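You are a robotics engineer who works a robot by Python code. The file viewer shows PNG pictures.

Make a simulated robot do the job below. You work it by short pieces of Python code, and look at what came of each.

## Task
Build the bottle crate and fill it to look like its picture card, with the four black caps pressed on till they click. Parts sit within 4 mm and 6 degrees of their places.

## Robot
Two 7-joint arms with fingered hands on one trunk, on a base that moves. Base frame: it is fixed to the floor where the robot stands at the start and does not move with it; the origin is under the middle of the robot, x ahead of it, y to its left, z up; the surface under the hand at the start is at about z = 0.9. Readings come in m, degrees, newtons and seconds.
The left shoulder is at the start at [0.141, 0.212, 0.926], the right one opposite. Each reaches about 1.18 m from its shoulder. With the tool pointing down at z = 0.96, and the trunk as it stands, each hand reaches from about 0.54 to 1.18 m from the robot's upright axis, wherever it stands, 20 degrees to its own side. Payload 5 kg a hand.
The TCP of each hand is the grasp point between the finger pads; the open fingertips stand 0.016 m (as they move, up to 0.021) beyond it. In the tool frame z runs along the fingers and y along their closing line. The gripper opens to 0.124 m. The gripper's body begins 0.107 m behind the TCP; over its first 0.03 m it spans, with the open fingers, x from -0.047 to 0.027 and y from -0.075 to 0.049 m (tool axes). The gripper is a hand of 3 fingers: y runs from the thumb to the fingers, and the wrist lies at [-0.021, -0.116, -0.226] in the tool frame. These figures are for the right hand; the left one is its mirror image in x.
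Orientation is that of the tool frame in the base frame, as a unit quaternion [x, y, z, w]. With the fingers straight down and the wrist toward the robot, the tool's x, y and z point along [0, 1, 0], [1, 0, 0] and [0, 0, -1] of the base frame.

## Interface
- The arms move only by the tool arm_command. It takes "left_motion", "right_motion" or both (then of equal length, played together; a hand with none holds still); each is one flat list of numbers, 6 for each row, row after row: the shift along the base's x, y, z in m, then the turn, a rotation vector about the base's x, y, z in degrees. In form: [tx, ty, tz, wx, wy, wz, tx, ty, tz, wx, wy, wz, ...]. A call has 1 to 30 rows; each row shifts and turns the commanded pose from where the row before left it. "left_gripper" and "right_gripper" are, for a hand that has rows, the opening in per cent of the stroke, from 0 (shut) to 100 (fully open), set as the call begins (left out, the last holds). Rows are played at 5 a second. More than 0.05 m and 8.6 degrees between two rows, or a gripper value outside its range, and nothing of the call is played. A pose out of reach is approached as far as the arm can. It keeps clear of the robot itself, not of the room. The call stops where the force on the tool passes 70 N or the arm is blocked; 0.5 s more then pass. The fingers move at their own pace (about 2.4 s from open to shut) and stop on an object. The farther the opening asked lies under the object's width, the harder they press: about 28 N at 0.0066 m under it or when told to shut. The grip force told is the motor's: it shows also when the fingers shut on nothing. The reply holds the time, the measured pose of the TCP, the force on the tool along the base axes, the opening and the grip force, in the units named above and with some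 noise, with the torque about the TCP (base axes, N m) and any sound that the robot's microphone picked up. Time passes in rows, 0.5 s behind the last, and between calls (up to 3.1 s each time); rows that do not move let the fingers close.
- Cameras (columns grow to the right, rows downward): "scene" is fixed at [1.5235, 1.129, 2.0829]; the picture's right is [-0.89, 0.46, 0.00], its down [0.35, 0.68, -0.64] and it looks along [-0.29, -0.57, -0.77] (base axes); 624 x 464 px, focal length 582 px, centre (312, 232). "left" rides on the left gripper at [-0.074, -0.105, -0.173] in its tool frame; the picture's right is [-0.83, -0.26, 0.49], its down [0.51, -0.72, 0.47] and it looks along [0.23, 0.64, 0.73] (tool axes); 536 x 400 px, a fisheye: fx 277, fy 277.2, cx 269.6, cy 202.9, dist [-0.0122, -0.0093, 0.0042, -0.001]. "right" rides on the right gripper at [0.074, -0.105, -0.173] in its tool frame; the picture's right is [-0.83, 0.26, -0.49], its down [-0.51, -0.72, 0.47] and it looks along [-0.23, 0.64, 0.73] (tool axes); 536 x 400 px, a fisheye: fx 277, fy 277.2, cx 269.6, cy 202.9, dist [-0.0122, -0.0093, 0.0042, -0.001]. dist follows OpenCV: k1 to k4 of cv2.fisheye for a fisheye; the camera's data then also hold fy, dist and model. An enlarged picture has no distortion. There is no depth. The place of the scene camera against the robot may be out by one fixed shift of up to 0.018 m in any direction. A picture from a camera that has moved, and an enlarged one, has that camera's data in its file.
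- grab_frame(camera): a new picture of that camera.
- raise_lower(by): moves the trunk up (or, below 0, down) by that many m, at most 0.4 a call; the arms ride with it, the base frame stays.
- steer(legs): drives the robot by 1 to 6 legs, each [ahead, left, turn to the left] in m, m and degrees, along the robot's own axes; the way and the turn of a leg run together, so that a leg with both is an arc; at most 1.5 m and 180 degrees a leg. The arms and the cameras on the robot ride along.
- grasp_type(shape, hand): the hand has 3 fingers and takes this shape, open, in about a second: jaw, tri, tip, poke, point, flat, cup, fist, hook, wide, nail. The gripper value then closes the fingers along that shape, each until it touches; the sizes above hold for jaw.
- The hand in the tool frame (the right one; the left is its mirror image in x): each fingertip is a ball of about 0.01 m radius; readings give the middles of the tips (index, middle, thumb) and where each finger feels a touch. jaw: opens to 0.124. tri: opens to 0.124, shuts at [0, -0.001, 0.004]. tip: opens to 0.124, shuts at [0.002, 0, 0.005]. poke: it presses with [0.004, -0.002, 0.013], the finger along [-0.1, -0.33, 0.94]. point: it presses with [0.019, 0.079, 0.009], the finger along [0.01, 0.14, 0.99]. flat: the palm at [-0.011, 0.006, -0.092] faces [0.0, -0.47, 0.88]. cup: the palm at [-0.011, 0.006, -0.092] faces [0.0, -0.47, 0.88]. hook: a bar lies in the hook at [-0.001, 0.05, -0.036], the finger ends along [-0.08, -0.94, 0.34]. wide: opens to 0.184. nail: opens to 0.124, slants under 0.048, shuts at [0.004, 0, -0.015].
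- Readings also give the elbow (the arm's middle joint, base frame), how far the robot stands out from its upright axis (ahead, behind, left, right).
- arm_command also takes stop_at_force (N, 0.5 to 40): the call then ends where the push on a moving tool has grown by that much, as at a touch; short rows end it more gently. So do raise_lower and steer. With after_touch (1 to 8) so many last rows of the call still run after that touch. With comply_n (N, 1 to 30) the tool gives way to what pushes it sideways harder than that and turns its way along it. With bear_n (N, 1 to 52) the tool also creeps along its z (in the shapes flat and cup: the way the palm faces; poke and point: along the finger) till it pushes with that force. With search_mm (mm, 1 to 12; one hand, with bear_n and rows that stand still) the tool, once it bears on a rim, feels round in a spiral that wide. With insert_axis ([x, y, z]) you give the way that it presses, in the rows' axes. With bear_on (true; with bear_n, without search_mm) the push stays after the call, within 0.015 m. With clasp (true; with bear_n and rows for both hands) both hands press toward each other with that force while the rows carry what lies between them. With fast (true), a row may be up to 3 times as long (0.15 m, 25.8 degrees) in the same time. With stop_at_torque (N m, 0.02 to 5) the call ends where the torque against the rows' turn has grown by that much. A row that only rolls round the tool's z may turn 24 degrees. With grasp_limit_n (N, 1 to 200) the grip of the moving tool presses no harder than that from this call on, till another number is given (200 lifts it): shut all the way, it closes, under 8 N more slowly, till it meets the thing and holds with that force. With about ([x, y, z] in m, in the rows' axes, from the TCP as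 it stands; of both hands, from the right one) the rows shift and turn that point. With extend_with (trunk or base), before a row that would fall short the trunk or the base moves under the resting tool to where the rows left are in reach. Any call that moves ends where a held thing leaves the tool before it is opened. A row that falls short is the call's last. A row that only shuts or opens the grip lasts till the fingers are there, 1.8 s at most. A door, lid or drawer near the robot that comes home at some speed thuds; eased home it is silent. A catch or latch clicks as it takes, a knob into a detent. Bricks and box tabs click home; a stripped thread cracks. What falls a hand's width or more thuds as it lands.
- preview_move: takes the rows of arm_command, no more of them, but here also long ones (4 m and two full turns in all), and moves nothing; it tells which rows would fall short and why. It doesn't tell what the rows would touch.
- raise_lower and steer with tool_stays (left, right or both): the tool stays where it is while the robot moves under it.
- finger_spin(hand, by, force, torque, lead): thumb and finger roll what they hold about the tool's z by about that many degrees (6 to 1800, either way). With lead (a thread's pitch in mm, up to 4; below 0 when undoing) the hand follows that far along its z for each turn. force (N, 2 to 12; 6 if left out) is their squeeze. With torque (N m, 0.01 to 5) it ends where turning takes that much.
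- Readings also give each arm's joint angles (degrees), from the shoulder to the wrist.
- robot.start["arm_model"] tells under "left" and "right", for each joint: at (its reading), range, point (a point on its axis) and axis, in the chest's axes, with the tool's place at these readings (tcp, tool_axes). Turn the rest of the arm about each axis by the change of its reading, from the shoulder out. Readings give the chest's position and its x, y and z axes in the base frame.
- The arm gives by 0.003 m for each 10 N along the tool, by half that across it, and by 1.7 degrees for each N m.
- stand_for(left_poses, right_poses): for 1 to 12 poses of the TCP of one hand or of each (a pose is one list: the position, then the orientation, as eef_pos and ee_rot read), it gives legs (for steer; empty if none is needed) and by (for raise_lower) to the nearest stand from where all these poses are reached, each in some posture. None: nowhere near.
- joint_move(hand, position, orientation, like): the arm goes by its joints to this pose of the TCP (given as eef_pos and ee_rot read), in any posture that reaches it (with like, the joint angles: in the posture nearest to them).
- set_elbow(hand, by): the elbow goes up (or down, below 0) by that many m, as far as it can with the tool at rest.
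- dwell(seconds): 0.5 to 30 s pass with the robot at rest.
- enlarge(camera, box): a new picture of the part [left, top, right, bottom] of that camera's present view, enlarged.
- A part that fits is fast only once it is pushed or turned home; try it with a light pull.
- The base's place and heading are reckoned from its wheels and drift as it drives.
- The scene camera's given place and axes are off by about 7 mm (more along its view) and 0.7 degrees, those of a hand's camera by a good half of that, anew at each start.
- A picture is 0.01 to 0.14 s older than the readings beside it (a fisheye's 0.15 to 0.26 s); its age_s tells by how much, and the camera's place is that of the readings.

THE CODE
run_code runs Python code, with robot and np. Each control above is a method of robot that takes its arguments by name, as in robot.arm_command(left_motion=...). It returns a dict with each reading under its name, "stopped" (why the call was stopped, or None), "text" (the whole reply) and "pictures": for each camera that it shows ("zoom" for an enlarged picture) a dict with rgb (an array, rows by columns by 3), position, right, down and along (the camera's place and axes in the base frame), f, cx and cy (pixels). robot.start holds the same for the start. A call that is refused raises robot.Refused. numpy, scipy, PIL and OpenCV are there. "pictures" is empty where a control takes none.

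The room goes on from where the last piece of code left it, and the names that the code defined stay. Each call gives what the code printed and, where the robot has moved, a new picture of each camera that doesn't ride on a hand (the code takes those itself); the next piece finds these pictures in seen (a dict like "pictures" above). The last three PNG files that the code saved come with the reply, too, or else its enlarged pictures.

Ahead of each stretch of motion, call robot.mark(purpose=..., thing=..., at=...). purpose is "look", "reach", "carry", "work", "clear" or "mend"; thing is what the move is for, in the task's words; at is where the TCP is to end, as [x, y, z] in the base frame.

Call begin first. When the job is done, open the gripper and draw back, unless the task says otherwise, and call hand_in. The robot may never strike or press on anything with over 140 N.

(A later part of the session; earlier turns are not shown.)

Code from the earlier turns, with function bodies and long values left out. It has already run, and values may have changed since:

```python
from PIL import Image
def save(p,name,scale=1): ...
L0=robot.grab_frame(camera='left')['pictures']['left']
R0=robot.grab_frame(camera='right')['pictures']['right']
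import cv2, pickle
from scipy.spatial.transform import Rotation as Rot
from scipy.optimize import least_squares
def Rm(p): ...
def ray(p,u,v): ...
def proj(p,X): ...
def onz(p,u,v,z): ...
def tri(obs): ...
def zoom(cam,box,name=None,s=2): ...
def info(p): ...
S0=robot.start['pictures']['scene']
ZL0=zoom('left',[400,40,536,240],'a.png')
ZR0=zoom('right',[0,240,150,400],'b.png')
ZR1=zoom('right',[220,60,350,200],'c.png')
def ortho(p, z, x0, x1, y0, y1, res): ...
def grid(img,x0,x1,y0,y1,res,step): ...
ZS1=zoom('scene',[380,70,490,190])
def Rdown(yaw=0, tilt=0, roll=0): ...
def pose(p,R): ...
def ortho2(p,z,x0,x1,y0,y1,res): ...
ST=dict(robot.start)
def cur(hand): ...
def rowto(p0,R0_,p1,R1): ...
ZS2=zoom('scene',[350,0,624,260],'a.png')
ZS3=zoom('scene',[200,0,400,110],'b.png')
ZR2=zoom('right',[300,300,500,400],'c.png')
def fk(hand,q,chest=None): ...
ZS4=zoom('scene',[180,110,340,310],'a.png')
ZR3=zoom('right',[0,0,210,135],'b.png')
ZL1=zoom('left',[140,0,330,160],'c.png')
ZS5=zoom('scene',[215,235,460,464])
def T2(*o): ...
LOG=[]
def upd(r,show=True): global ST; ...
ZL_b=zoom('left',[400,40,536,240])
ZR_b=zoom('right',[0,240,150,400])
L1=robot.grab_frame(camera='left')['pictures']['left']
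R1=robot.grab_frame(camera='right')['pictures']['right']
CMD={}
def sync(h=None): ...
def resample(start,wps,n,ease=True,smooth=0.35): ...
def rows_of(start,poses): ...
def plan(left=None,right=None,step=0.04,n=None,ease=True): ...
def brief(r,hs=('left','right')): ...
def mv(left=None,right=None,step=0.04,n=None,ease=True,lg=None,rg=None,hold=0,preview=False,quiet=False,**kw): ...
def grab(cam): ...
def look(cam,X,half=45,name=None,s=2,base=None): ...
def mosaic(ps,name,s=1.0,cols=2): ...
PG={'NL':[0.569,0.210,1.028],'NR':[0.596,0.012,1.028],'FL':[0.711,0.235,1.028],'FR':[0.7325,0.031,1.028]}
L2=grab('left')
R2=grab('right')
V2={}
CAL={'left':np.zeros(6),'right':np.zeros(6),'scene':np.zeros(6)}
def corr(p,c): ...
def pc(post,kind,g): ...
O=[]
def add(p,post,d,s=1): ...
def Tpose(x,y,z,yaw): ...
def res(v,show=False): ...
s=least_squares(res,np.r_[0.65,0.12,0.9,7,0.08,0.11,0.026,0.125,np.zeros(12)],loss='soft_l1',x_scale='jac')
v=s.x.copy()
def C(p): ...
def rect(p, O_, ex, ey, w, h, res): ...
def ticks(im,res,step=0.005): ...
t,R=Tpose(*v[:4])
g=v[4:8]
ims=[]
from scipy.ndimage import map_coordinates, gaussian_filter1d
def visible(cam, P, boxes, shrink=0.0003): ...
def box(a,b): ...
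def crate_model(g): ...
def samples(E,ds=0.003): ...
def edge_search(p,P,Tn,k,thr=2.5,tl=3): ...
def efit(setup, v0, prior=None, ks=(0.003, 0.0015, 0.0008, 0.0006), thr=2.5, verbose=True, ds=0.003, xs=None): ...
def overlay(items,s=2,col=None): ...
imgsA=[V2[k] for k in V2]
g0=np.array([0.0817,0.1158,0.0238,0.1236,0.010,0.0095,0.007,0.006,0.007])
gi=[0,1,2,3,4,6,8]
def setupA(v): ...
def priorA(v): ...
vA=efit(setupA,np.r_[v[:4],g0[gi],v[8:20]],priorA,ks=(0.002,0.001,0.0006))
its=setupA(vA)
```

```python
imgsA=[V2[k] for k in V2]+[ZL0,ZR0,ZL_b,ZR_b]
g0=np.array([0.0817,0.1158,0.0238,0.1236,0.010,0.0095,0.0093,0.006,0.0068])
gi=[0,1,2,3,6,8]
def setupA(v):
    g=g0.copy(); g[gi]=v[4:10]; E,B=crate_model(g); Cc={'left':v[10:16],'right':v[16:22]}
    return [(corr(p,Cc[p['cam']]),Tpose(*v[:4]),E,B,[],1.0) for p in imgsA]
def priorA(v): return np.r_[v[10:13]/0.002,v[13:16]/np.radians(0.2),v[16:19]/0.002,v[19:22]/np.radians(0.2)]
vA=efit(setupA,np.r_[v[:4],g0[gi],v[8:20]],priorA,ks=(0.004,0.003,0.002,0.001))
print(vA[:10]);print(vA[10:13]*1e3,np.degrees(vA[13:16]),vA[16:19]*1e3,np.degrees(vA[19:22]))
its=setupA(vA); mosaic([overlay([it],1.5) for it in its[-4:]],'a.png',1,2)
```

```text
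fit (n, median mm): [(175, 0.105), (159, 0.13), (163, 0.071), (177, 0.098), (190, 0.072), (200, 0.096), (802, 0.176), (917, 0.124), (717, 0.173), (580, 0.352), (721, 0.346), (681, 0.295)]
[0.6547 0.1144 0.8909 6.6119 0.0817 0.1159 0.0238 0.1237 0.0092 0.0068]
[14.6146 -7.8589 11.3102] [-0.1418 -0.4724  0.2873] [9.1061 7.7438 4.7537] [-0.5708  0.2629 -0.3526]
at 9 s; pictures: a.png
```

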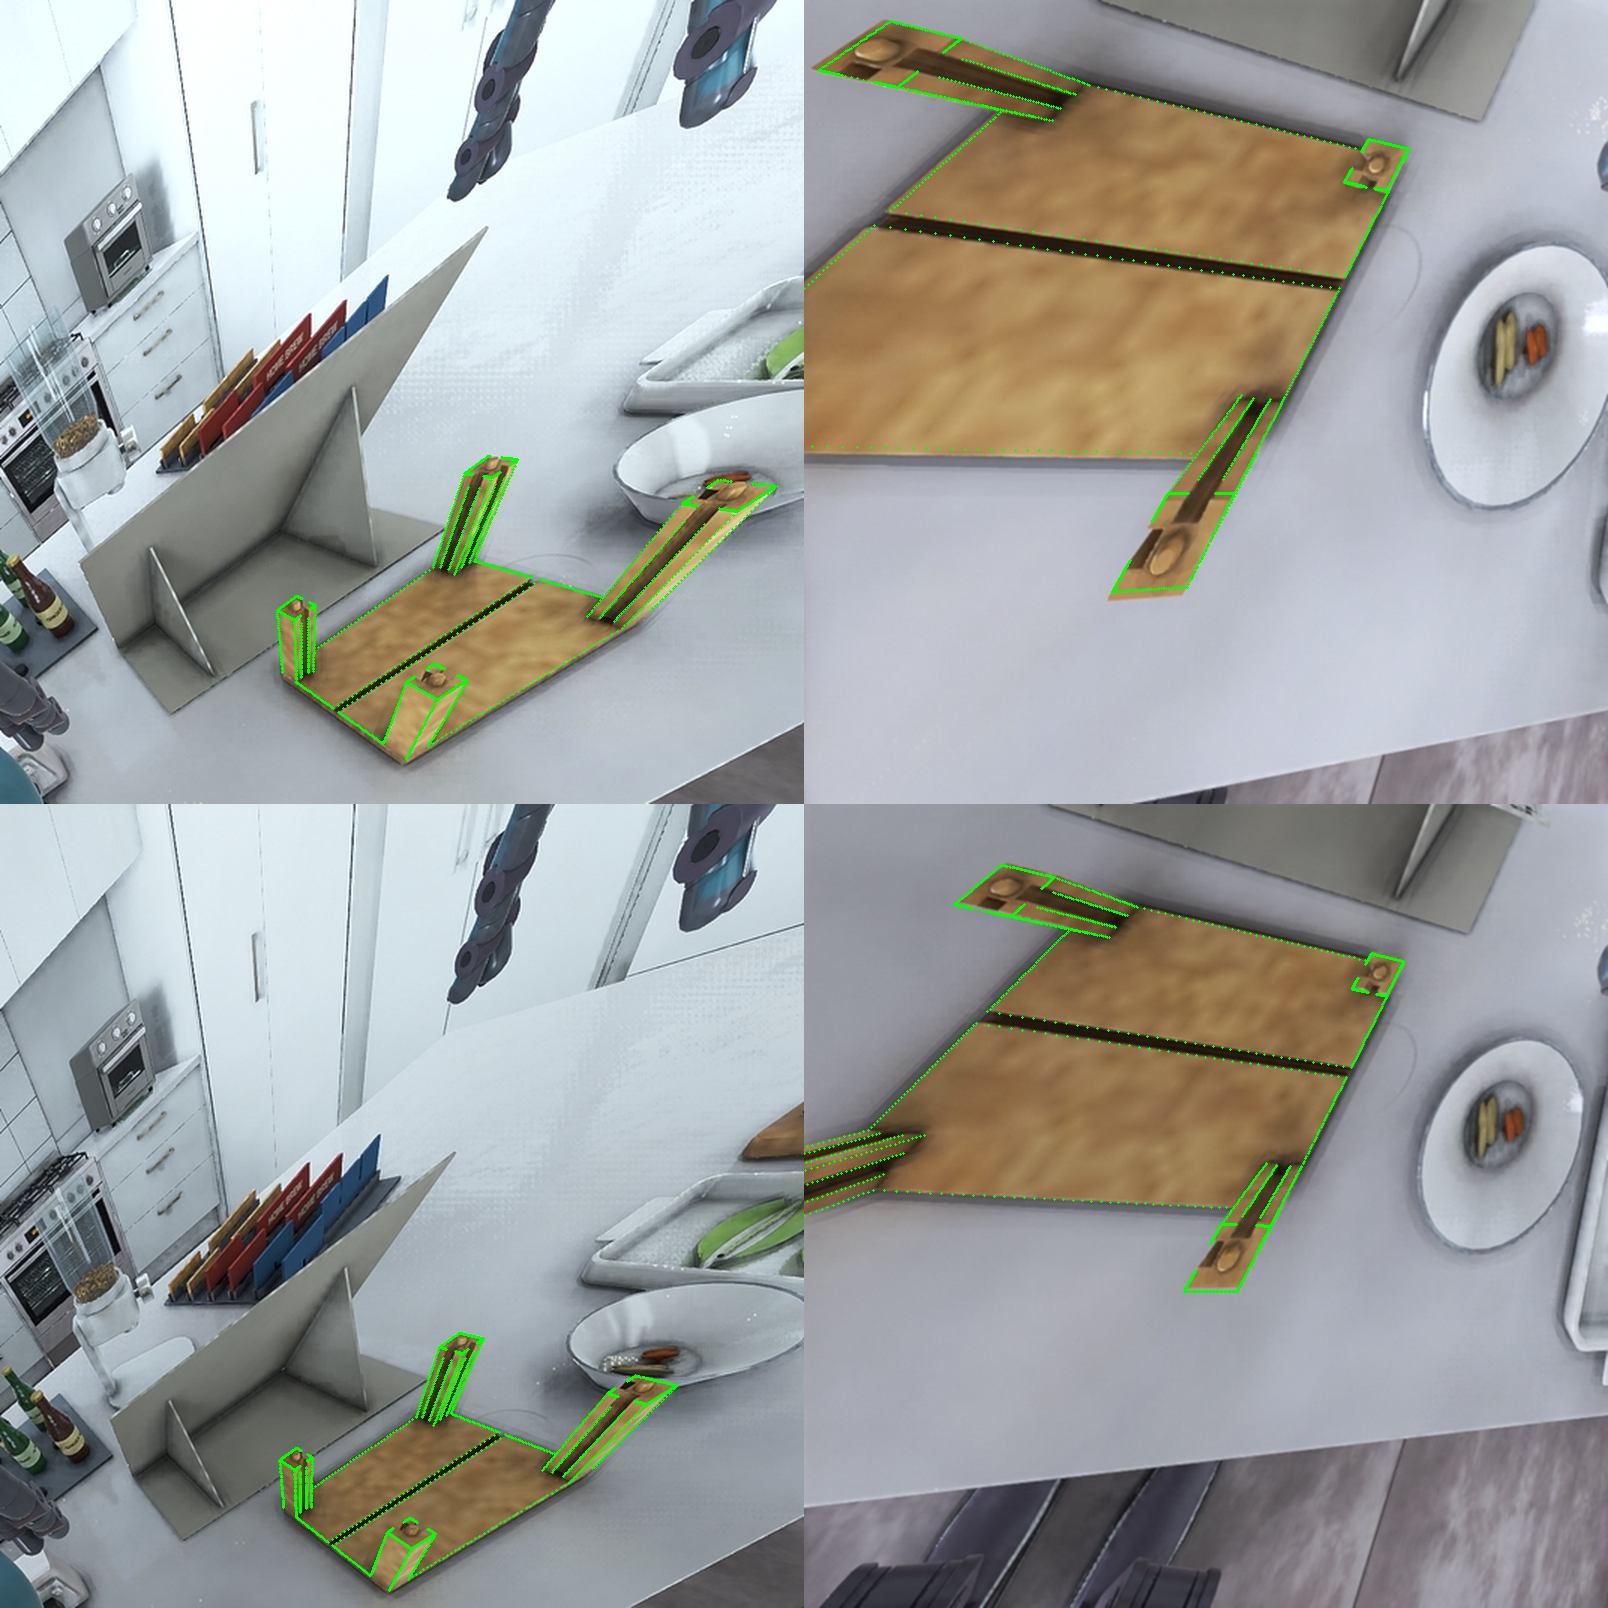

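```python
groups={'R2':[V2[k] for k in V2 if k[0]=='R'],'L2':[V2[k] for k in V2 if k[0]=='L'],'L0':[ZL0],'R0':[ZR0],'Lb':[ZL_b],'Rb':[ZR_b]}
gA=g0.copy(); gA[gi]=vA[4:10]
TA=Tpose(*vA[:4]); Cc={'left':vA[10:16],'right':vA[16:22]}
keys=list(groups)
def setupB(v):
    g=gA.copy(); g[[0,2,3,6,8]]=v[:5]; E,B=crate_model(g); out=[]
    for i,k in enumerate(keys):
        for p in groups[k]:
            q=corr(p,v[6+6*i:12+6*i]); q['f']=p['f']*(1+v[5]*0)
            out.append((q,TA,E,B,[],1.0))
    return out
vB=efit(setupB,np.r_[gA[[0,2,3,6,8]],0,np.concatenate([Cc[groups[k][0]['cam']] for k in keys])],lambda v:v[5:6]*100,ks=(0.002,0.001,0.0006))
print(vB[:6],gA[1])
for i,k in enumerate(keys):
    c=vB[6+6*i:12+6*i]; p=groups[k][0]
    print(k,'dt cam',(c[:3]*1e3).round(1),'dr cam',np.degrees(c[3:]).round(2),' world dt',(Rm(p).T@c[:3]*1e3).round(1),'dr',np.degrees(Rm(p).T@c[3:]).round(2),p['position'])
for p,st in [(L0,robot.start),(R0,robot.start),(ZL_b,LOG[0]),(ZR_b,LOG[0]),(L1,LOG[1]),(R1,LOG[1]),(L2,LOG[2]),(R2,LOG[2])]:
    h=p['cam']; R=Rot.from_quat(st[h+'_ee_rot']); print(h,R.inv().apply(p['position']-st[h+'_eef_pos']),R.inv().apply(p['along']),R.inv().apply(p['right']))
```

```text
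fit (n, median mm): [(176, 0.065), (161, 0.064), (163, 0.06), (176, 0.052), (803, 0.135), (191, 0.067), (200, 0.084), (922, 0.124), (719, 0.116), (626, 0.155), (726, 0.148), (711, 0.157)]
[0.0818 0.0238 0.1232 0.0092 0.0067 0.    ] 0.11594931557638385
R2 dt cam [7.8 9.9 4.5] dr cam [-0.3   0.44 -0.22]  world dt [ -0.6 -12.7  -4.2] dr [-0.54  0.01 -0.2 ] [0.4777 0.0748 1.293 ]
L2 dt cam [15.  -7.6 11.5] dr cam [-0.12 -0.51  0.29]  world dt [ 10.6 -12.4 -12.2] dr [ 0.59 -0.01  0.09] [0.6084 0.1453 1.2961]
L0 dt cam [15.  -7.4 10.5] dr cam [-0.1  -0.56  0.22]  world dt [  8.1 -13.8 -11.7] dr [ 0.57 -0.14  0.15] [0.4373 0.4166 1.3482]
R0 dt cam [7.1 9.9 8. ] dr cam [-0.37  0.19 -0.38]  world dt [ -0.1 -12.8  -7. ] dr [-0.48  0.3   0.01] [0.7251 0.015  1.356 ]
Lb dt cam [15.1 -4.2  9.4] dr cam [ 0.13 -0.7   0.23]  world dt [  5.  -12.5 -12.4] dr [ 0.61 -0.41  0.09] [0.4392 0.4154 1.4289]
Rb dt cam [ 8.8 13.1  2.2] dr cam [-0.09  0.37 -0.04]  world dt [ -5.8 -14.5  -3.4] dr [-0.32 -0.1  -0.19] [0.7262 0.0159 1.433 ]
left [-0.0728 -0.1036 -0.1712] [0.2329 0.6406 0.7317] [-0.8289 -0.2628  0.4938]
right [ 0.0744 -0.1045 -0.173 ] [-0.2338  0.6412  0.7309] [-0.8301  0.2598 -0.4935]
left [-0.0744 -0.1039 -0.1739] [0.2319 0.6428 0.7301] [-0.8295 -0.2613  0.4935]
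right [ 0.0747 -0.1051 -0.173 ] [-0.2315  0.6405  0.7322] [-0.8305  0.2618 -0.4915]
left [-0.0745 -0.1055 -0.1733] [0.2351 0.6396 0.7318] [-0.8291 -0.2609  0.4944]
right [ 0.0745 -0.1074 -0.1714] [-0.2311  0.6422  0.7309] [-0.8291  0.2633 -0.4934]
left [-0.0744 -0.1041 -0.1732] [0.2315 0.6401 0.7326] [-0.8311 -0.2613  0.4908]
right [ 0.0743 -0.1049 -0.1724] [-0.2327  0.6412  0.7312] [-0.8305  0.2602 -0.4926]
at 9 s; pictures: none, as the robot has not moved
```

```python
G=gA.copy(); G[[0,2,3,6,8]]=vB[:5]; G[5]=G[6]
sh=np.array([-0.005,0.0126,0.008]); 
for h,k in (('right',0),('left',1)):
    c=vB[6+6*k:12+6*k].copy(); c[:3]+=Rm(groups[keys[k]][0])@sh; CAL[h]=c
TC=(TA[0]+sh,TA[1]); print(TC[0],CAL)
yaw=6.6; Rg=Rdown(yaw)
pFL=TC[0]+TC[1].apply([0.0699,0.104-0.003,0.102]); pNR=TC[0]+TC[1].apply([-0.0699,-0.104+0.003,0.102])
print(pFL,pNR)
robot.mark(purpose='reach',thing='crate base',at=list(map(float,pFL)))
r=mv(left=[(pFL+[0,0,0.06],Rg),(pFL,Rg)],right=[(pNR+[0,0,0.06],Rg),(pNR,Rg)],step=0.03)
```

```text
[0.6497 0.127  0.8989] {'left': array([ 0.0011, -0.0023,  0.0066, -0.0022, -0.0088,  0.0051]), 'right': array([-0.    ,  0.0019, -0.0065, -0.0052,  0.0077, -0.0038]), 'scene': array([0., 0., 0., 0., 0., 0.])}
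[0.7075 0.2354 1.0009] [0.5919 0.0186 1.0009]
t=10.4 stopped=None
 left p=[0.708, 0.2354, 1.0033] F=[-0.3, -0.2, 0.3] T=[0.01, -0.02, 0.0] w=0.0622 g=0.1 q=[71.1, 50.2, -45.0, 118.5, 39.4, -90.3, 55.2] elb=[0.3204, 0.5646, 1.0863]
 right p=[0.5909, 0.0174, 1.0018] F=[0.5, 0.0, -0.7] T=[0.02, 0.03, 0.0] w=0.0619 g=0.1 q=[95.4, 34.7, -79.8, 128.8, 41.2, -94.1, 80.8] elb=[0.4565, -0.4561, 1.1661]
  * left joints allow a turn about the tool's z of: [230.0, -110.0]
  * right joints allow a turn about the tool's z of: [80.0, -220.0]
at 10 s; pictures: scene
```

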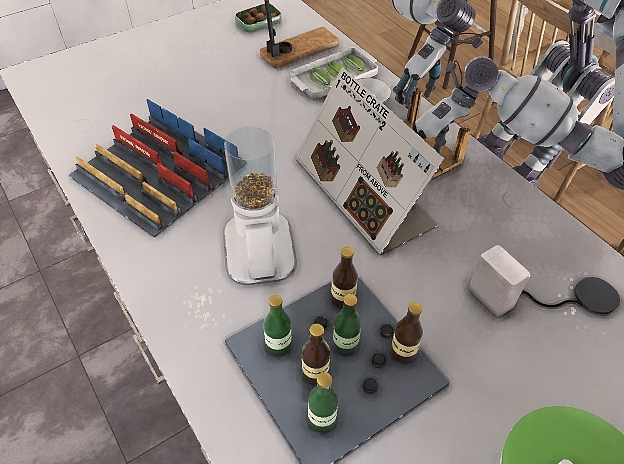

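```python
L3=grab('left');R3=grab('right');L3['cam']='left';R3['cam']='right'
V3={'Lt':look('left',pFL,70,base=L3),'Rt':look('right',pNR,70,base=R3)}
for k in ['NL','FL']: V3['R'+k]=look('right',np.array(PG[k])-[0,0,0.02],55,base=R3)
V3['LFR']=look('left',np.array(PG['FR'])-[0,0,0.02],55,base=L3)
V3['Rall']=zoom('right',[30,20,290,300]);V3['Rall']['cam']='right'
V3['Lall']=zoom('left',[260,60,536,400]);V3['Lall']['cam']='left'
EC,BC=crate_model(G)
def tipdots(im,p,h,s=1):
    P,R=cur(h)
    for t_ in ST[h+'_fingertips']:
        u,v=proj(p,P+R.apply(t_))[0]*s; cv2.circle(im,(int(u),int(v)),4,(255,0,0),-1)
    return im
mosaic([tipdots(overlay([(C(V3[k]),TC,EC,BC,[],1)],1),C(V3[k]),V3[k]['cam']) for k in ['Lt','Rt','RFL','LFR','Rall','Lall']],'a.png',1,3)
```

```text
at 10 s; pictures: a.png
```

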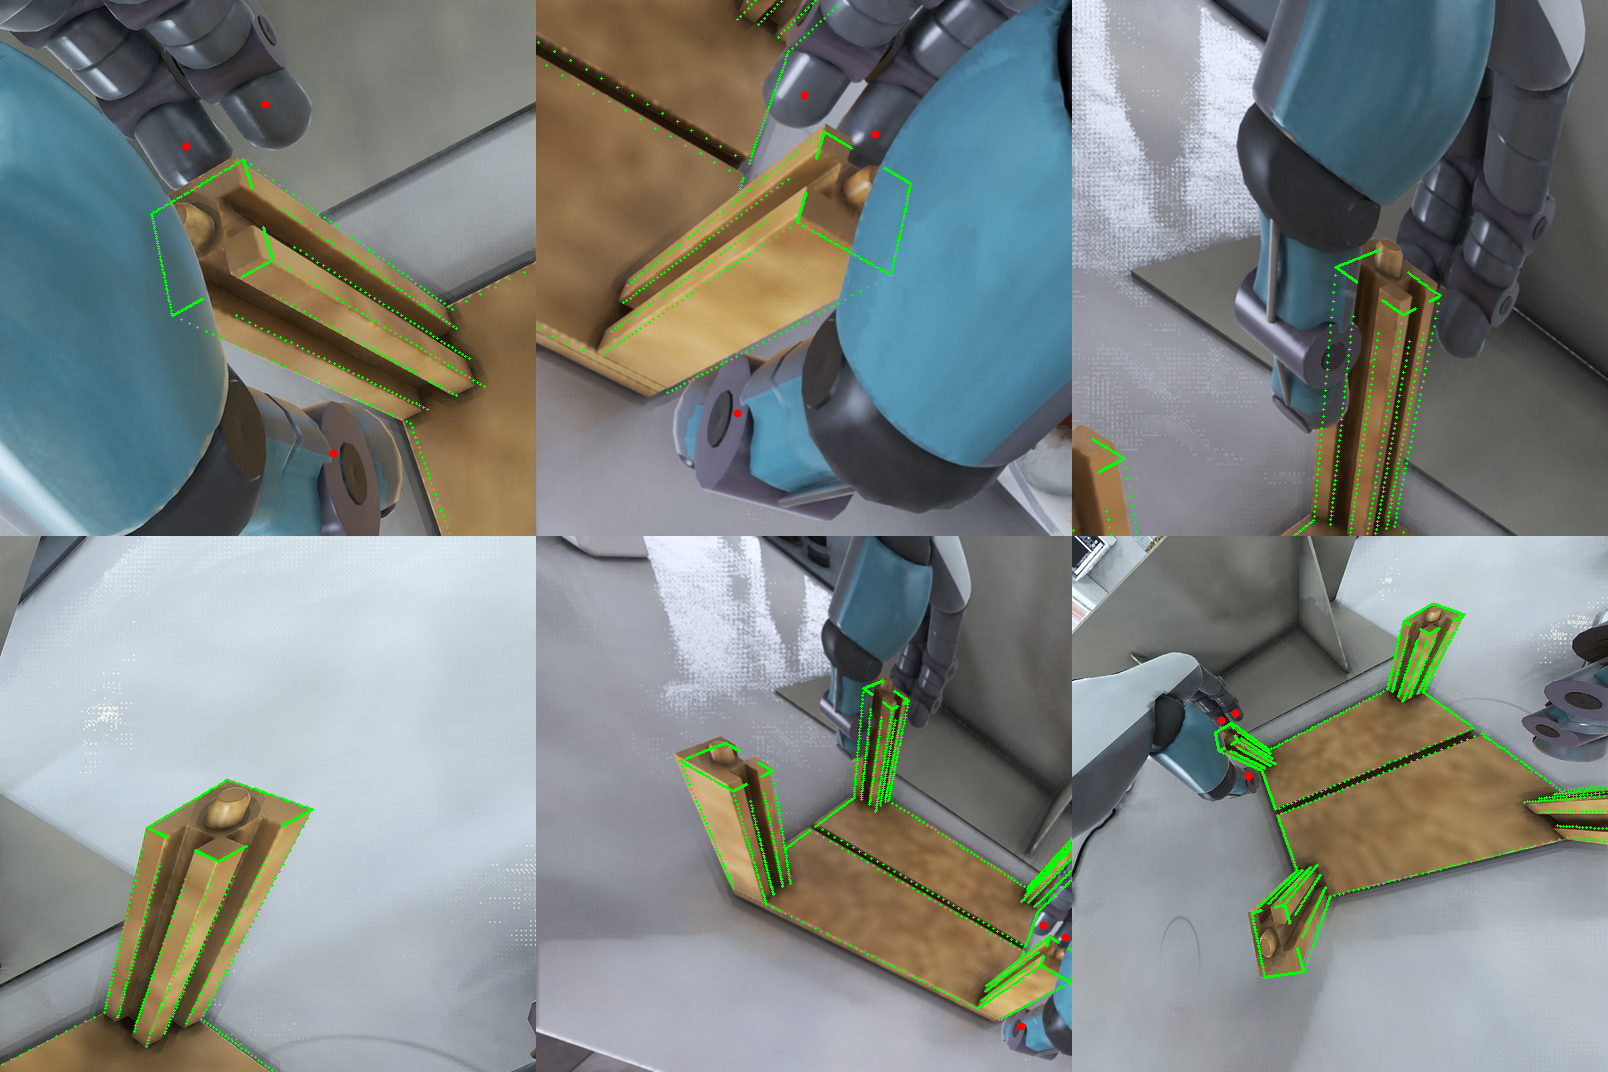

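```python
def fitcam(ps,T,E,B,c0,ks=(0.004,0.003,0.002,0.001,0.0006)):
    return efit(lambda v:[(corr(p,v),T,E,B,[],1.0) for p in ps],c0,lambda v:np.r_[(v-c0)[:3]/0.003,(v-c0)[3:]/0.005],ks=ks)
for h,ks_ in (('right',['Rt','RNL','RFL','Rall']),('left',['Lt','LFR','Lall'])):
    ps=[V3[k] for k in ks_]; c=fitcam(ps,TC,EC,BC,CAL[h]); d=c-CAL[h]; p=ps[0]
    print(h,'world dt',(Rm(p).T@d[:3]*1e3).round(1),'dr',np.degrees(Rm(p).T@d[3:]).round(2),p['position'],p['age_s'])
    R=Rot.from_quat(ST[h+'_ee_rot']); print(h,R.inv().apply(p['position']-ST[h+'_eef_pos']),R.inv().apply(p['along']),R.inv().apply(p['right']))
    R=CMD[h][1]; print('cmd',R.inv().apply(p['position']-CMD[h][0]),R.inv().apply(p['along']),R.inv().apply(p['right']))
```

```text
fit (n, median mm): [(163, 0.101), (183, 0.06), (171, 0.034), (714, 0.155)]
right world dt [ 0.9 -1.5 -2.8] dr [-0.04  0.13  0.04] [0.4762 0.0799 1.1745] 0.227
right [ 0.0757 -0.1049 -0.1737] [-0.2327  0.639   0.7332] [-0.8306  0.2617 -0.4916]
cmd [ 0.0742 -0.1079 -0.1736] [-0.2306  0.6468  0.727 ] [-0.8304  0.2587 -0.4935]
fit (n, median mm): [(188, 0.082), (205, 0.079), (783, 0.122)]
left world dt [-0.2 -1.6 -1.6] dr [-0.11 -0.06  0.4 ] [0.6115 0.1496 1.1748] 0.166
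left [-0.0736 -0.1053 -0.172 ] [0.2325 0.6419 0.7306] [-0.8297 -0.261   0.4932]
cmd [-0.0742 -0.1052 -0.1739] [0.235  0.6439 0.7281] [-0.8286 -0.2589  0.4962]
at 10 s; pictures: none, as the robot has not moved
```

```python
robot.mark(purpose='reach',thing='crate base',at=list(map(float,pFL)))
r=upd(robot.arm_command(left_motion=[0.0]*6,right_motion=[0.0]*6,left_gripper=0,right_gripper=0,grasp_limit_n=20))
for h in ['left','right']:
    p=grab(h); print(h,p['position'],p['along'],p['right'])
print(V3['Lt']['position'],V3['Lt']['along'],V3['Lt']['right']);print(V3['Rt']['position'],V3['Rt']['along'],V3['Rt']['right'])
```

```text
t: 12.9
left_eef_pos: [0.7075, 0.2354, 1.0028]
left_ee_rot: [0.666, 0.746, 0.002, 0.001]
left_force: [0.6, -0.7, 0.0]
left_mean force: [0.31, 0.04, 0.01]
left_torque: [-0.02, -0.04, -0.01]
left_width: 0.0173
left_grip_force: 20.0
left_shape: jaw
left_fingertips: [[-0.0083, 0.0164, 0.0052], [0.0159, 0.017, 0.0057], [0.0002, -0.0192, 0.0029]]
left_touch: [[-0.0079, 0.0102, 0.0051], [0.0165, 0.0092, 0.0037], [-0.0008, -0.0142, 0.0027]]
left_joint angles: [71.0, 50.3, -45.0, 118.7, 39.4, -90.2, 55.2]
left_elbow: [0.3167, 0.5625, 1.0867]
right_eef_pos: [0.5923, 0.0193, 1.0016]
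right_ee_rot: [0.665, 0.747, 0.004, 0.002]
right_force: [0.7, 0.3, 0.1]
right_mean force: [0.43, 0.08, -0.07]
right_torque: [-0.02, -0.09, -0.04]
right_width: 0.0197
right_grip_force: 20.3
right_shape: jaw
right_fingertips: [[0.0091, 0.0194, 0.0056], [-0.0159, 0.0199, 0.0045], [0.0002, -0.0189, 0.0033]]
right_touch: [[0.0087, 0.012, 0.0051], [-0.0139, 0.0124, 0.0038], [-0.0001, -0.0126, 0.0029]]
right_joint angles: [95.4, 34.7, -79.9, 128.8, 41.1, -94.1, 80.9]
right_elbow: [0.4565, -0.4561, 1.1661]
left joints allow a turn about the tool's z of: [230.0, -110.0]
right joints allow a turn about the tool's z of: [80.0, -220.0]
trunk travel left (down, up): [-0.475, 0.088]
robot x, y, heading: [-0.0005, -0.0007, -0.1]
stands out: [0.773, 0.26, 0.658, 0.536]
chest position: [0.041, -0.0004, 1.292]
chest axes: [[0.9204, 0.0, -0.391], [0.0, 1.0, 0.0001], [0.391, -0.0001, 0.9204]]
left [0.6106 0.1494 1.1745] [ 0.6127  0.3067 -0.7284] [-0.1639 -0.8522 -0.4968]
right [0.4774 0.0792 1.1737] [ 0.6693 -0.153  -0.7271] [ 0.3526 -0.7959  0.4921]
[0.6115 0.1496 1.1748] [ 0.6126  0.3074 -0.7281] [-0.1619 -0.8529 -0.4962]
[0.4762 0.0799 1.1745] [ 0.669  -0.1547 -0.727 ] [ 0.3524 -0.7952  0.4935]
at 13 s; pictures: scene
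```

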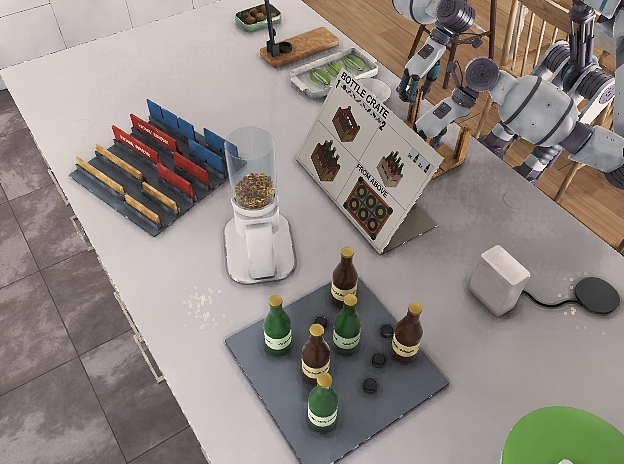

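```python
robot.mark(purpose='carry',thing='crate base',at=[1.455,0.25,1.0])
up=lambda h,d:(CMD[h][0]+np.array(d,float),CMD[h][1])
r=mv(left=up('left',[0,0,0.02]),right=up('right',[0,0,0.02]),n=3,stop_at_force=8)
L4=grab('left');R4=grab('right');mosaic([L4,R4],'a.png',1.4)
```

```text
t=14.2 stopped=None
 left p=[0.7078, 0.2349, 1.0244] F=[-1.3, 0.6, -3.2] T=[0.03, -0.01, -0.01] w=0.0165 g=19.7 q=[72.6, 50.0, -44.1, 118.8, 40.9, -92.1, 54.7] elb=[0.3288, 0.5625, 1.0938]
 right p=[0.5911, 0.0189, 1.0231] F=[-0.2, -1.6, -2.4] T=[0.0, 0.02, -0.08] w=0.0201 g=20.1 q=[96.6, 34.4, -78.1, 129.1, 43.4, -95.6, 80.5] elb=[0.4598, -0.4547, 1.1732]
  * left_touch: [[-0.0084, 0.009, 0.005], [0.0166, 0.0108, 0.0048], [-0.0002, -0.0145, 0.003]]
  * right_touch: [[0.0086, 0.011, 0.005], [-0.0141, 0.0127, 0.0043], [0.0009, -0.0109, 0.0032]]
  * left joints allow a turn about the tool's z of: [230.0, -110.0]
  * right joints allow a turn about the tool's z of: [80.0, -220.0]
at 14 s; pictures: scene, a.png
```

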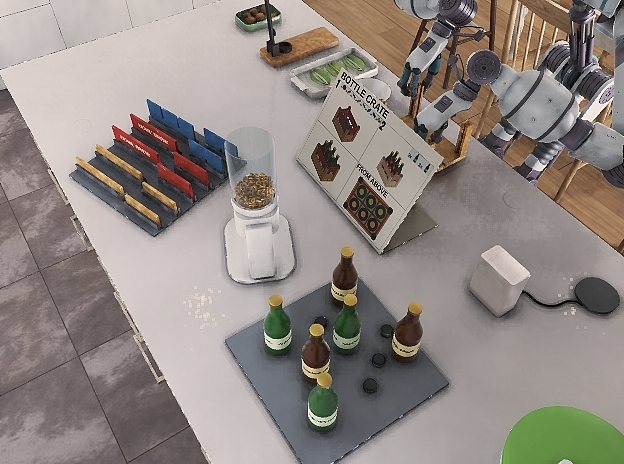

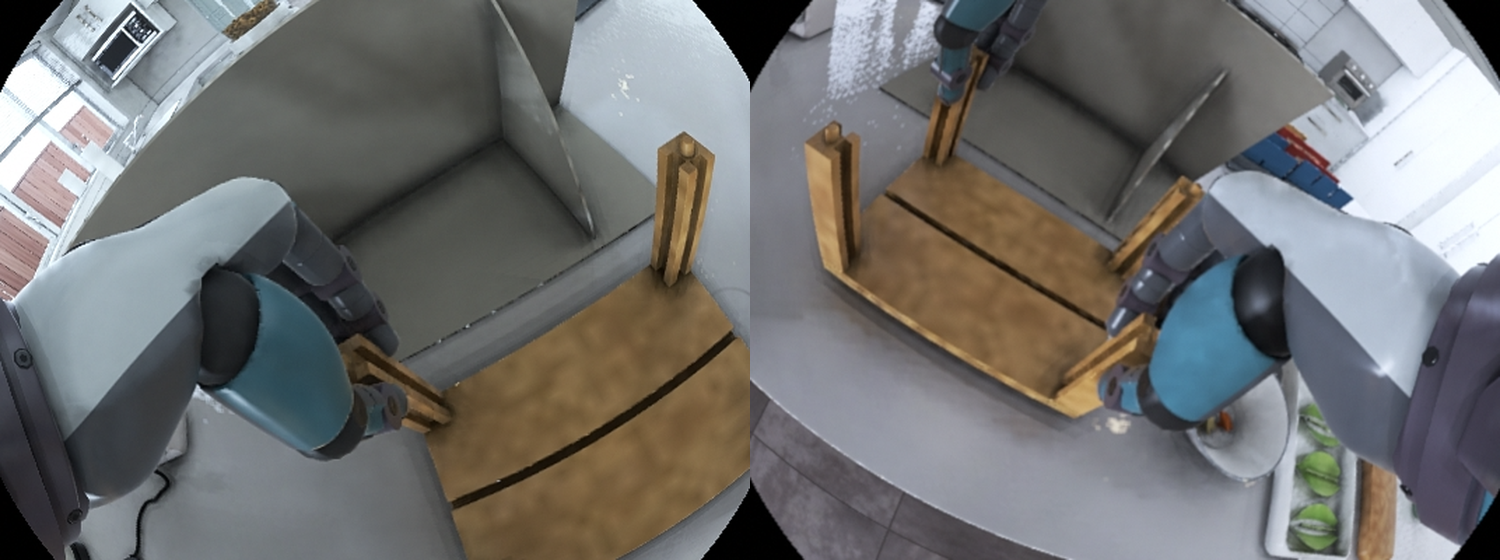

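```python
def mv2(frame0,wps,step=0.035,preview=False,n=None,**kw):
    # both hands ride rigidly with a frame
    L=resample(frame0,wps,None)
    if n is None:
        n=max(1,int(np.ceil(L/step)))
        if n>=3: n+=1
    fr=resample(frame0,wps,n); a={}; end={}
    for h in ('left','right'):
        lp=frame0[1].inv().apply(CMD[h][0]-frame0[0]); lR=frame0[1].inv()*CMD[h][1]
        ps=[(p+R.apply(lp),R*lR) for p,R in fr]; a[h+'_motion']=rows_of(CMD[h],ps); end[h]=ps[-1]
    if preview: print(robot.preview_move(**a)['text']); return
    r=upd(robot.arm_command(**a,**kw),False)
    for h in end: CMD[h]=cur(h) if r['stopped'] else end[h]
    brief(r); return r
Rz=lambda a:Rot.from_euler('z',a,degrees=True)
f0=((CMD['left'][0]+CMD['right'][0])/2,Rz(6.6))
wp=[(np.array([0.635,0.11,1.10]),Rz(5)),(np.array([0.60,0.03,1.13]),Rz(0))]
mv2(f0,wp,preview=True)
r=mv2(f0,wp); print(r['stands out'])
```

```text
every row is in reach
left fingertips at the last pose, as now bent (base frame): [[0.686, 0.123, 1.128], [0.687, 0.147, 1.128], [0.651, 0.13, 1.129]]
right fingertips at the last pose, as now bent (base frame): [[0.548, -0.062, 1.127], [0.549, -0.087, 1.128], [0.51, -0.071, 1.129]]
t=15.9 stopped=None
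 left p=[0.6681, 0.1297, 1.1313] F=[-4.7, -4.9, -2.2] T=[-0.02, 0.04, -0.18] w=0.0152 g=19.5 q=[86.9, 41.8, -48.6, 123.5, 48.8, -103.7, 58.8] elb=[0.4068, 0.5091, 1.143]
 right p=[0.5279, -0.0695, 1.1323] F=[5.4, 5.3, -2.2] T=[0.0, -0.04, 0.0] w=0.02 g=20.1 q=[106.9, 44.8, -71.4, 140.9, 60.0, -103.2, 87.1] elb=[0.4211, -0.526, 1.2567]
  * left_touch: [[-0.0042, 0.0107, 0.006], [0.0154, 0.0107, 0.0048], [0.0019, -0.0129, 0.0033]]
  * right_touch: [[0.0095, 0.014, 0.0054], [-0.0116, 0.0135, 0.0043], [0.0008, -0.0103, 0.0032]]
  * left joints allow a turn about the tool's z of: [230.0, -120.0]
  * right joints allow a turn about the tool's z of: [80.0, -220.0]
[0.736, 0.26, 0.604, 0.611]
at 16 s; pictures: scene
```

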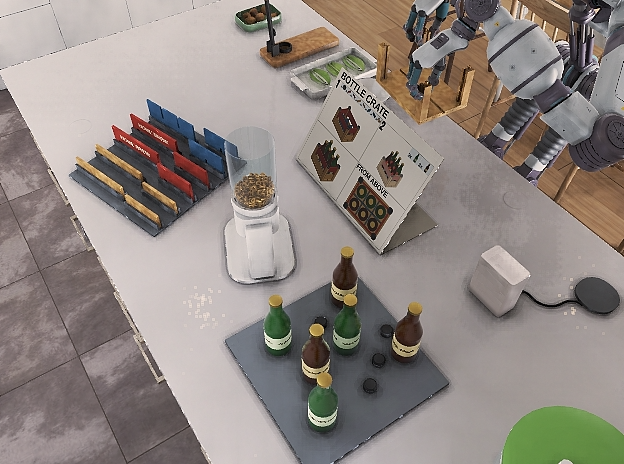

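```python
L4=grab('left');R4=grab('right');mosaic([L4,R4],'a.png',1.4)
z1=zoom('left',[380,150,536,400]);z2=zoom('right',[60,280,330,400]);mosaic([z1,z2],'b.png',1.4)
z3=zoom('scene',[0,0,120,140],'c.png',1.5)
```

```text
at 16 s; pictures: a.png, b.png, c.png
```

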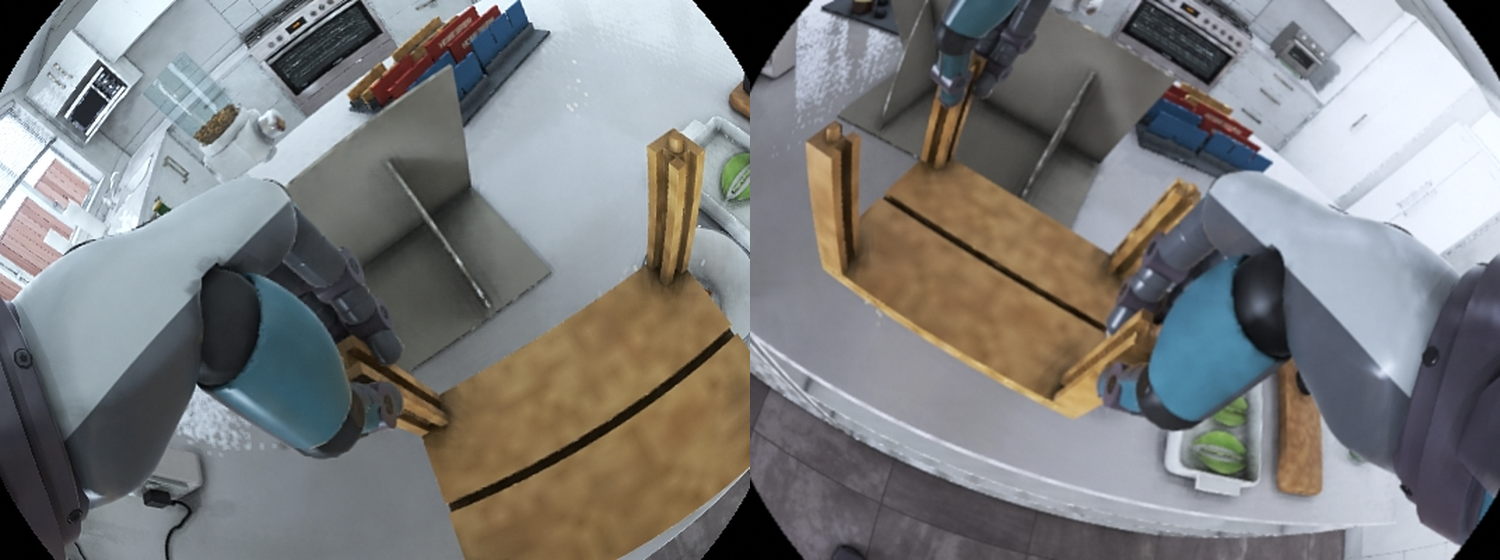

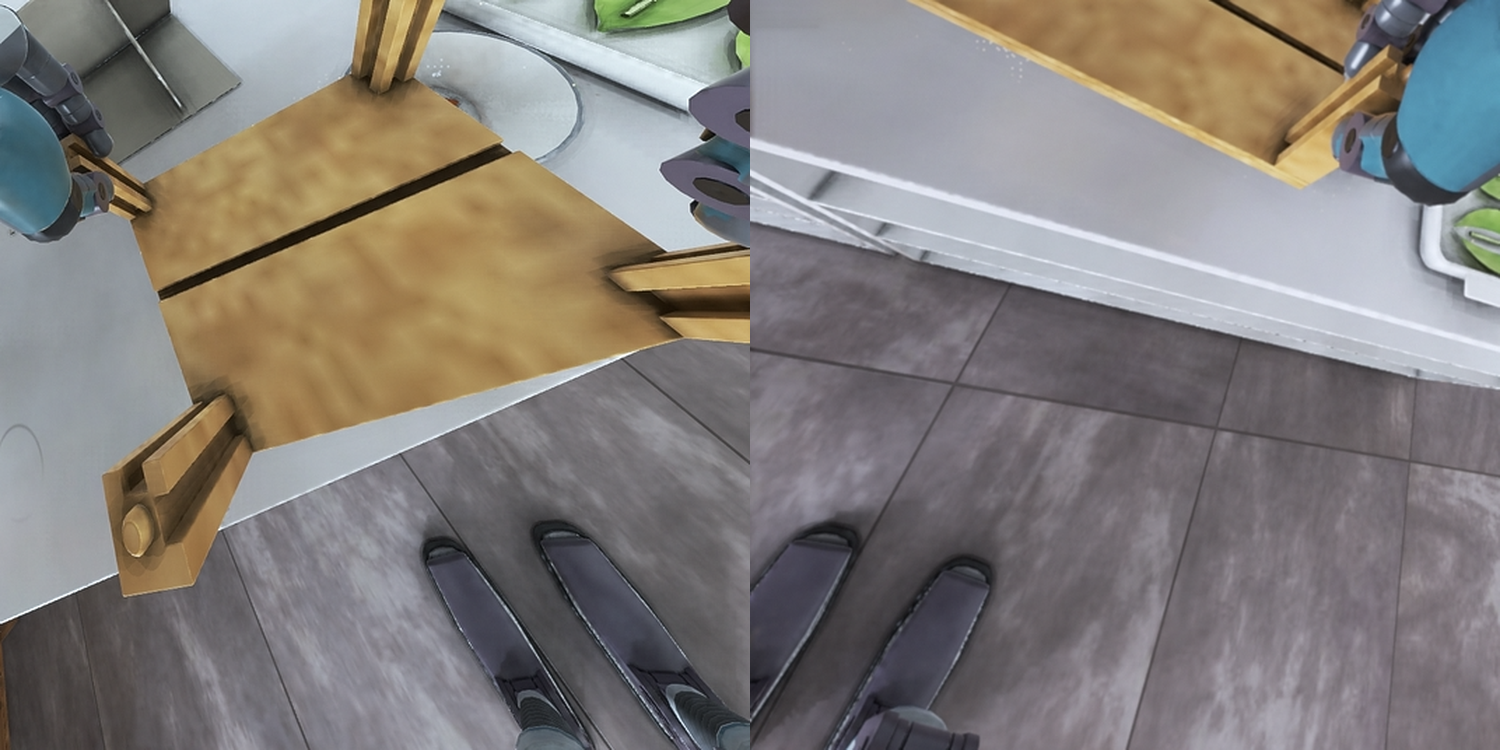

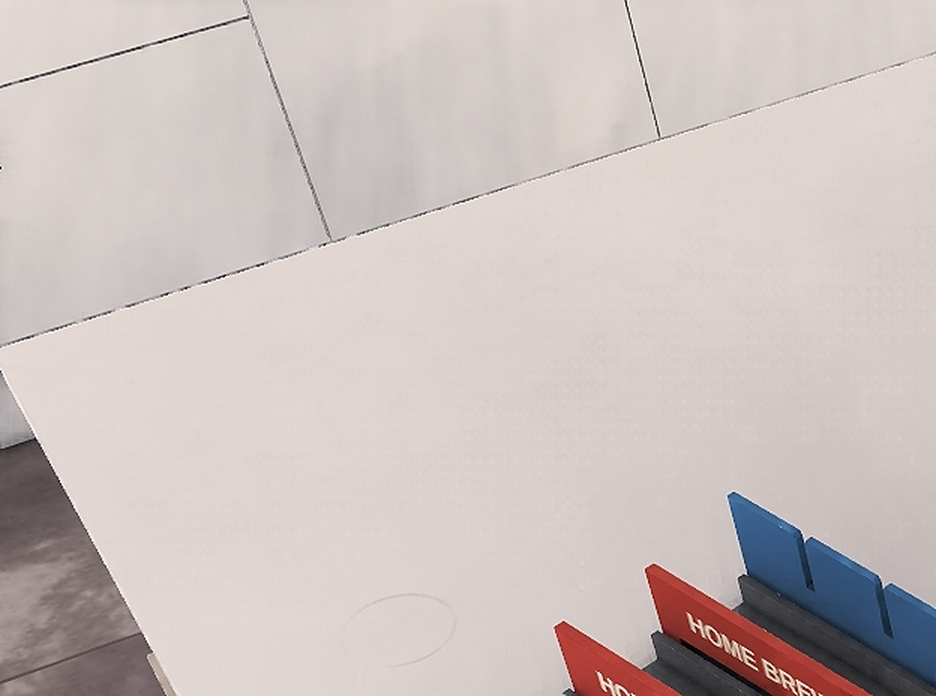

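```python
r=mv(right=up('right',[0.0013,0.0013,0]),left=up('left',[-0.0004,-0.0004,0]),n=1)
R4=grab('right');R4['cam']='right'
a=(-1.0,3.0,-3.0,1.0,0.004)
Image.fromarray(grid(ortho2(C(R4),0.0,*a),*a,0.5)).save('a.png')
z2=zoom('right',[330,340,470,400],'b.png');z2['cam']='right'
print(onz(z3,0,447/1.5,0),onz(z3,36/1.5,438/1.5,0))
```

```text
t=16.6 stopped=None
 left p=[0.6684, 0.1306, 1.1307] F=[-1.3, -2.3, -2.7] T=[-0.05, 0.0, -0.23] w=0.0139 g=20.2 q=[86.9, 41.9, -48.5, 123.4, 48.9, -103.8, 58.8] elb=[0.4068, 0.5091, 1.143]
 right p=[0.5308, -0.0708, 1.1323] F=[2.3, 1.0, -2.0] T=[0.0, -0.01, -0.05] w=0.0199 g=19.6 q=[106.9, 44.6, -71.5, 140.6, 59.8, -103.3, 87.1] elb=[0.4243, -0.5252, 1.257]
  * left_touch: [[-0.0042, 0.0111, 0.0078], [0.0153, 0.0104, 0.0046], [0.0018, -0.0118, 0.0033]]
  * right_touch: [[0.0088, 0.0127, 0.0045], [-0.0131, 0.0138, 0.0046], [0.0003, -0.0105, 0.0028]]
  * left joints allow a turn about the tool's z of: [230.0, -120.0]
  * right joints allow a turn about the tool's z of: [80.0, -220.0]
[ 1.8548 -2.2358  0.    ] [ 1.8142 -2.2346  0.    ]
at 17 s; pictures: scene, a.png, b.png
```

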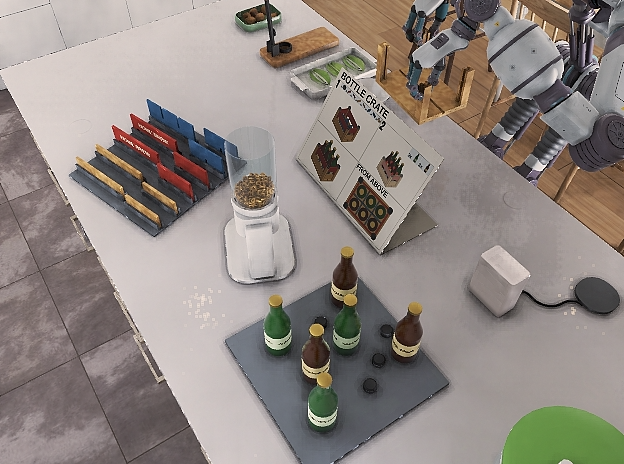

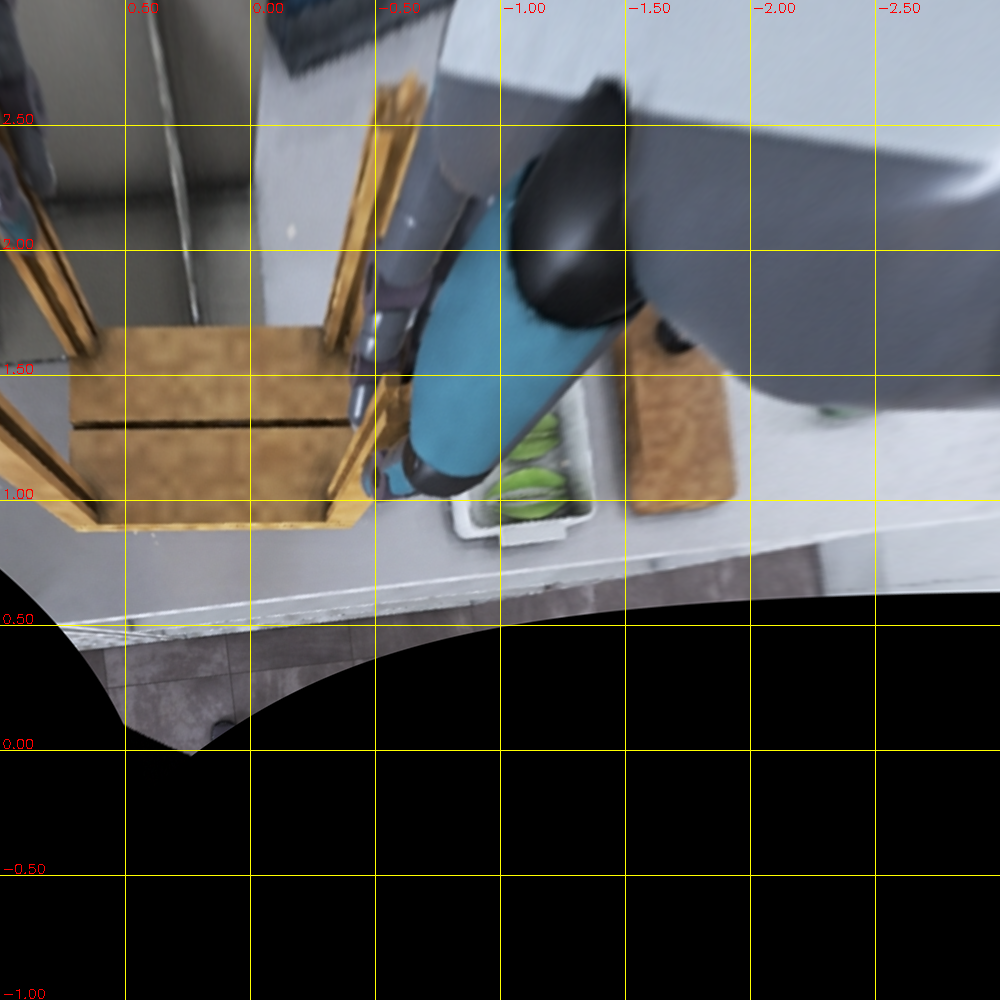

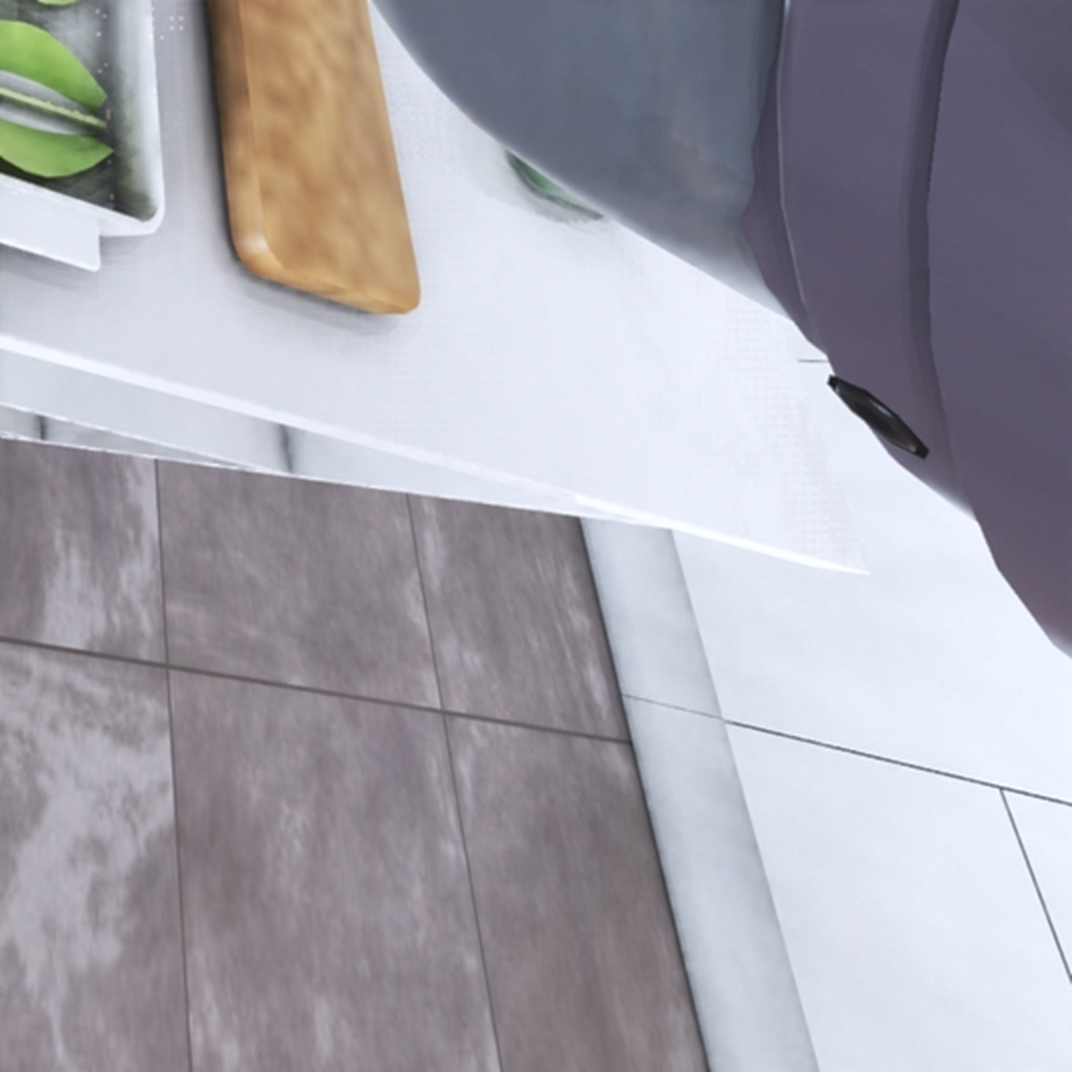

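```python
N_=np.array([np.cos(np.radians(5.8)),np.sin(np.radians(5.8)),0]);U_=np.array([-N_[1],N_[0],0])
nu=lambda p:np.array([p@N_,p@U_,p[2]])
print('counter end corner',nu(onz(C(z2),868/2,572/2,0.9)),'plinth',nu(onz(C(z2),583/2,520/2,0)),nu(onz(C(z2),707/2,1068/2,0)))
print('lever base',nu(onz(C(R1),528/1.5,555/1.5,0.95)),nu(onz(C(R0),750/2,738/2,0.95)))
X,e=tri([(C(R1),627/1.5,537/1.5),(C(R0),905/2,702/2),(ZS3,417/2,3/2)]);print(nu(X),e)
d=ray(C(R1),678/1.5,521/1.5);p=C(R1)['position'];print('top',[nu(p+d*(u-p@U_)/(d@U_)) for u in (-0.55,-0.58,-0.61)])
P,R=cur('left')
a_=look('left',P,35); b_=look('right',P,25); c_=look('right',cur('right')[0],35); d_=look('scene',P,25)
mosaic([a_,b_,c_,d_],'a.png',1.3)
```

```text
counter end corner [ 0.4862 -1.0307  0.9   ] plinth [ 0.5932 -2.357   0.    ] [ 0.0552 -2.3497  0.    ]
lever base [ 0.778  -0.5619  0.95  ] [ 0.7788 -0.5556  0.95  ]
[ 0.7924 -0.5796  1.13  ] [0.00558790228339935, 0.0025967636527128176, 0.007744447965065931]
top [array([ 0.7953, -0.55  ,  1.2168]), array([ 0.8   , -0.58  ,  1.2034]), array([ 0.8048, -0.61  ,  1.19  ])]
at 17 s; pictures: a.png
```

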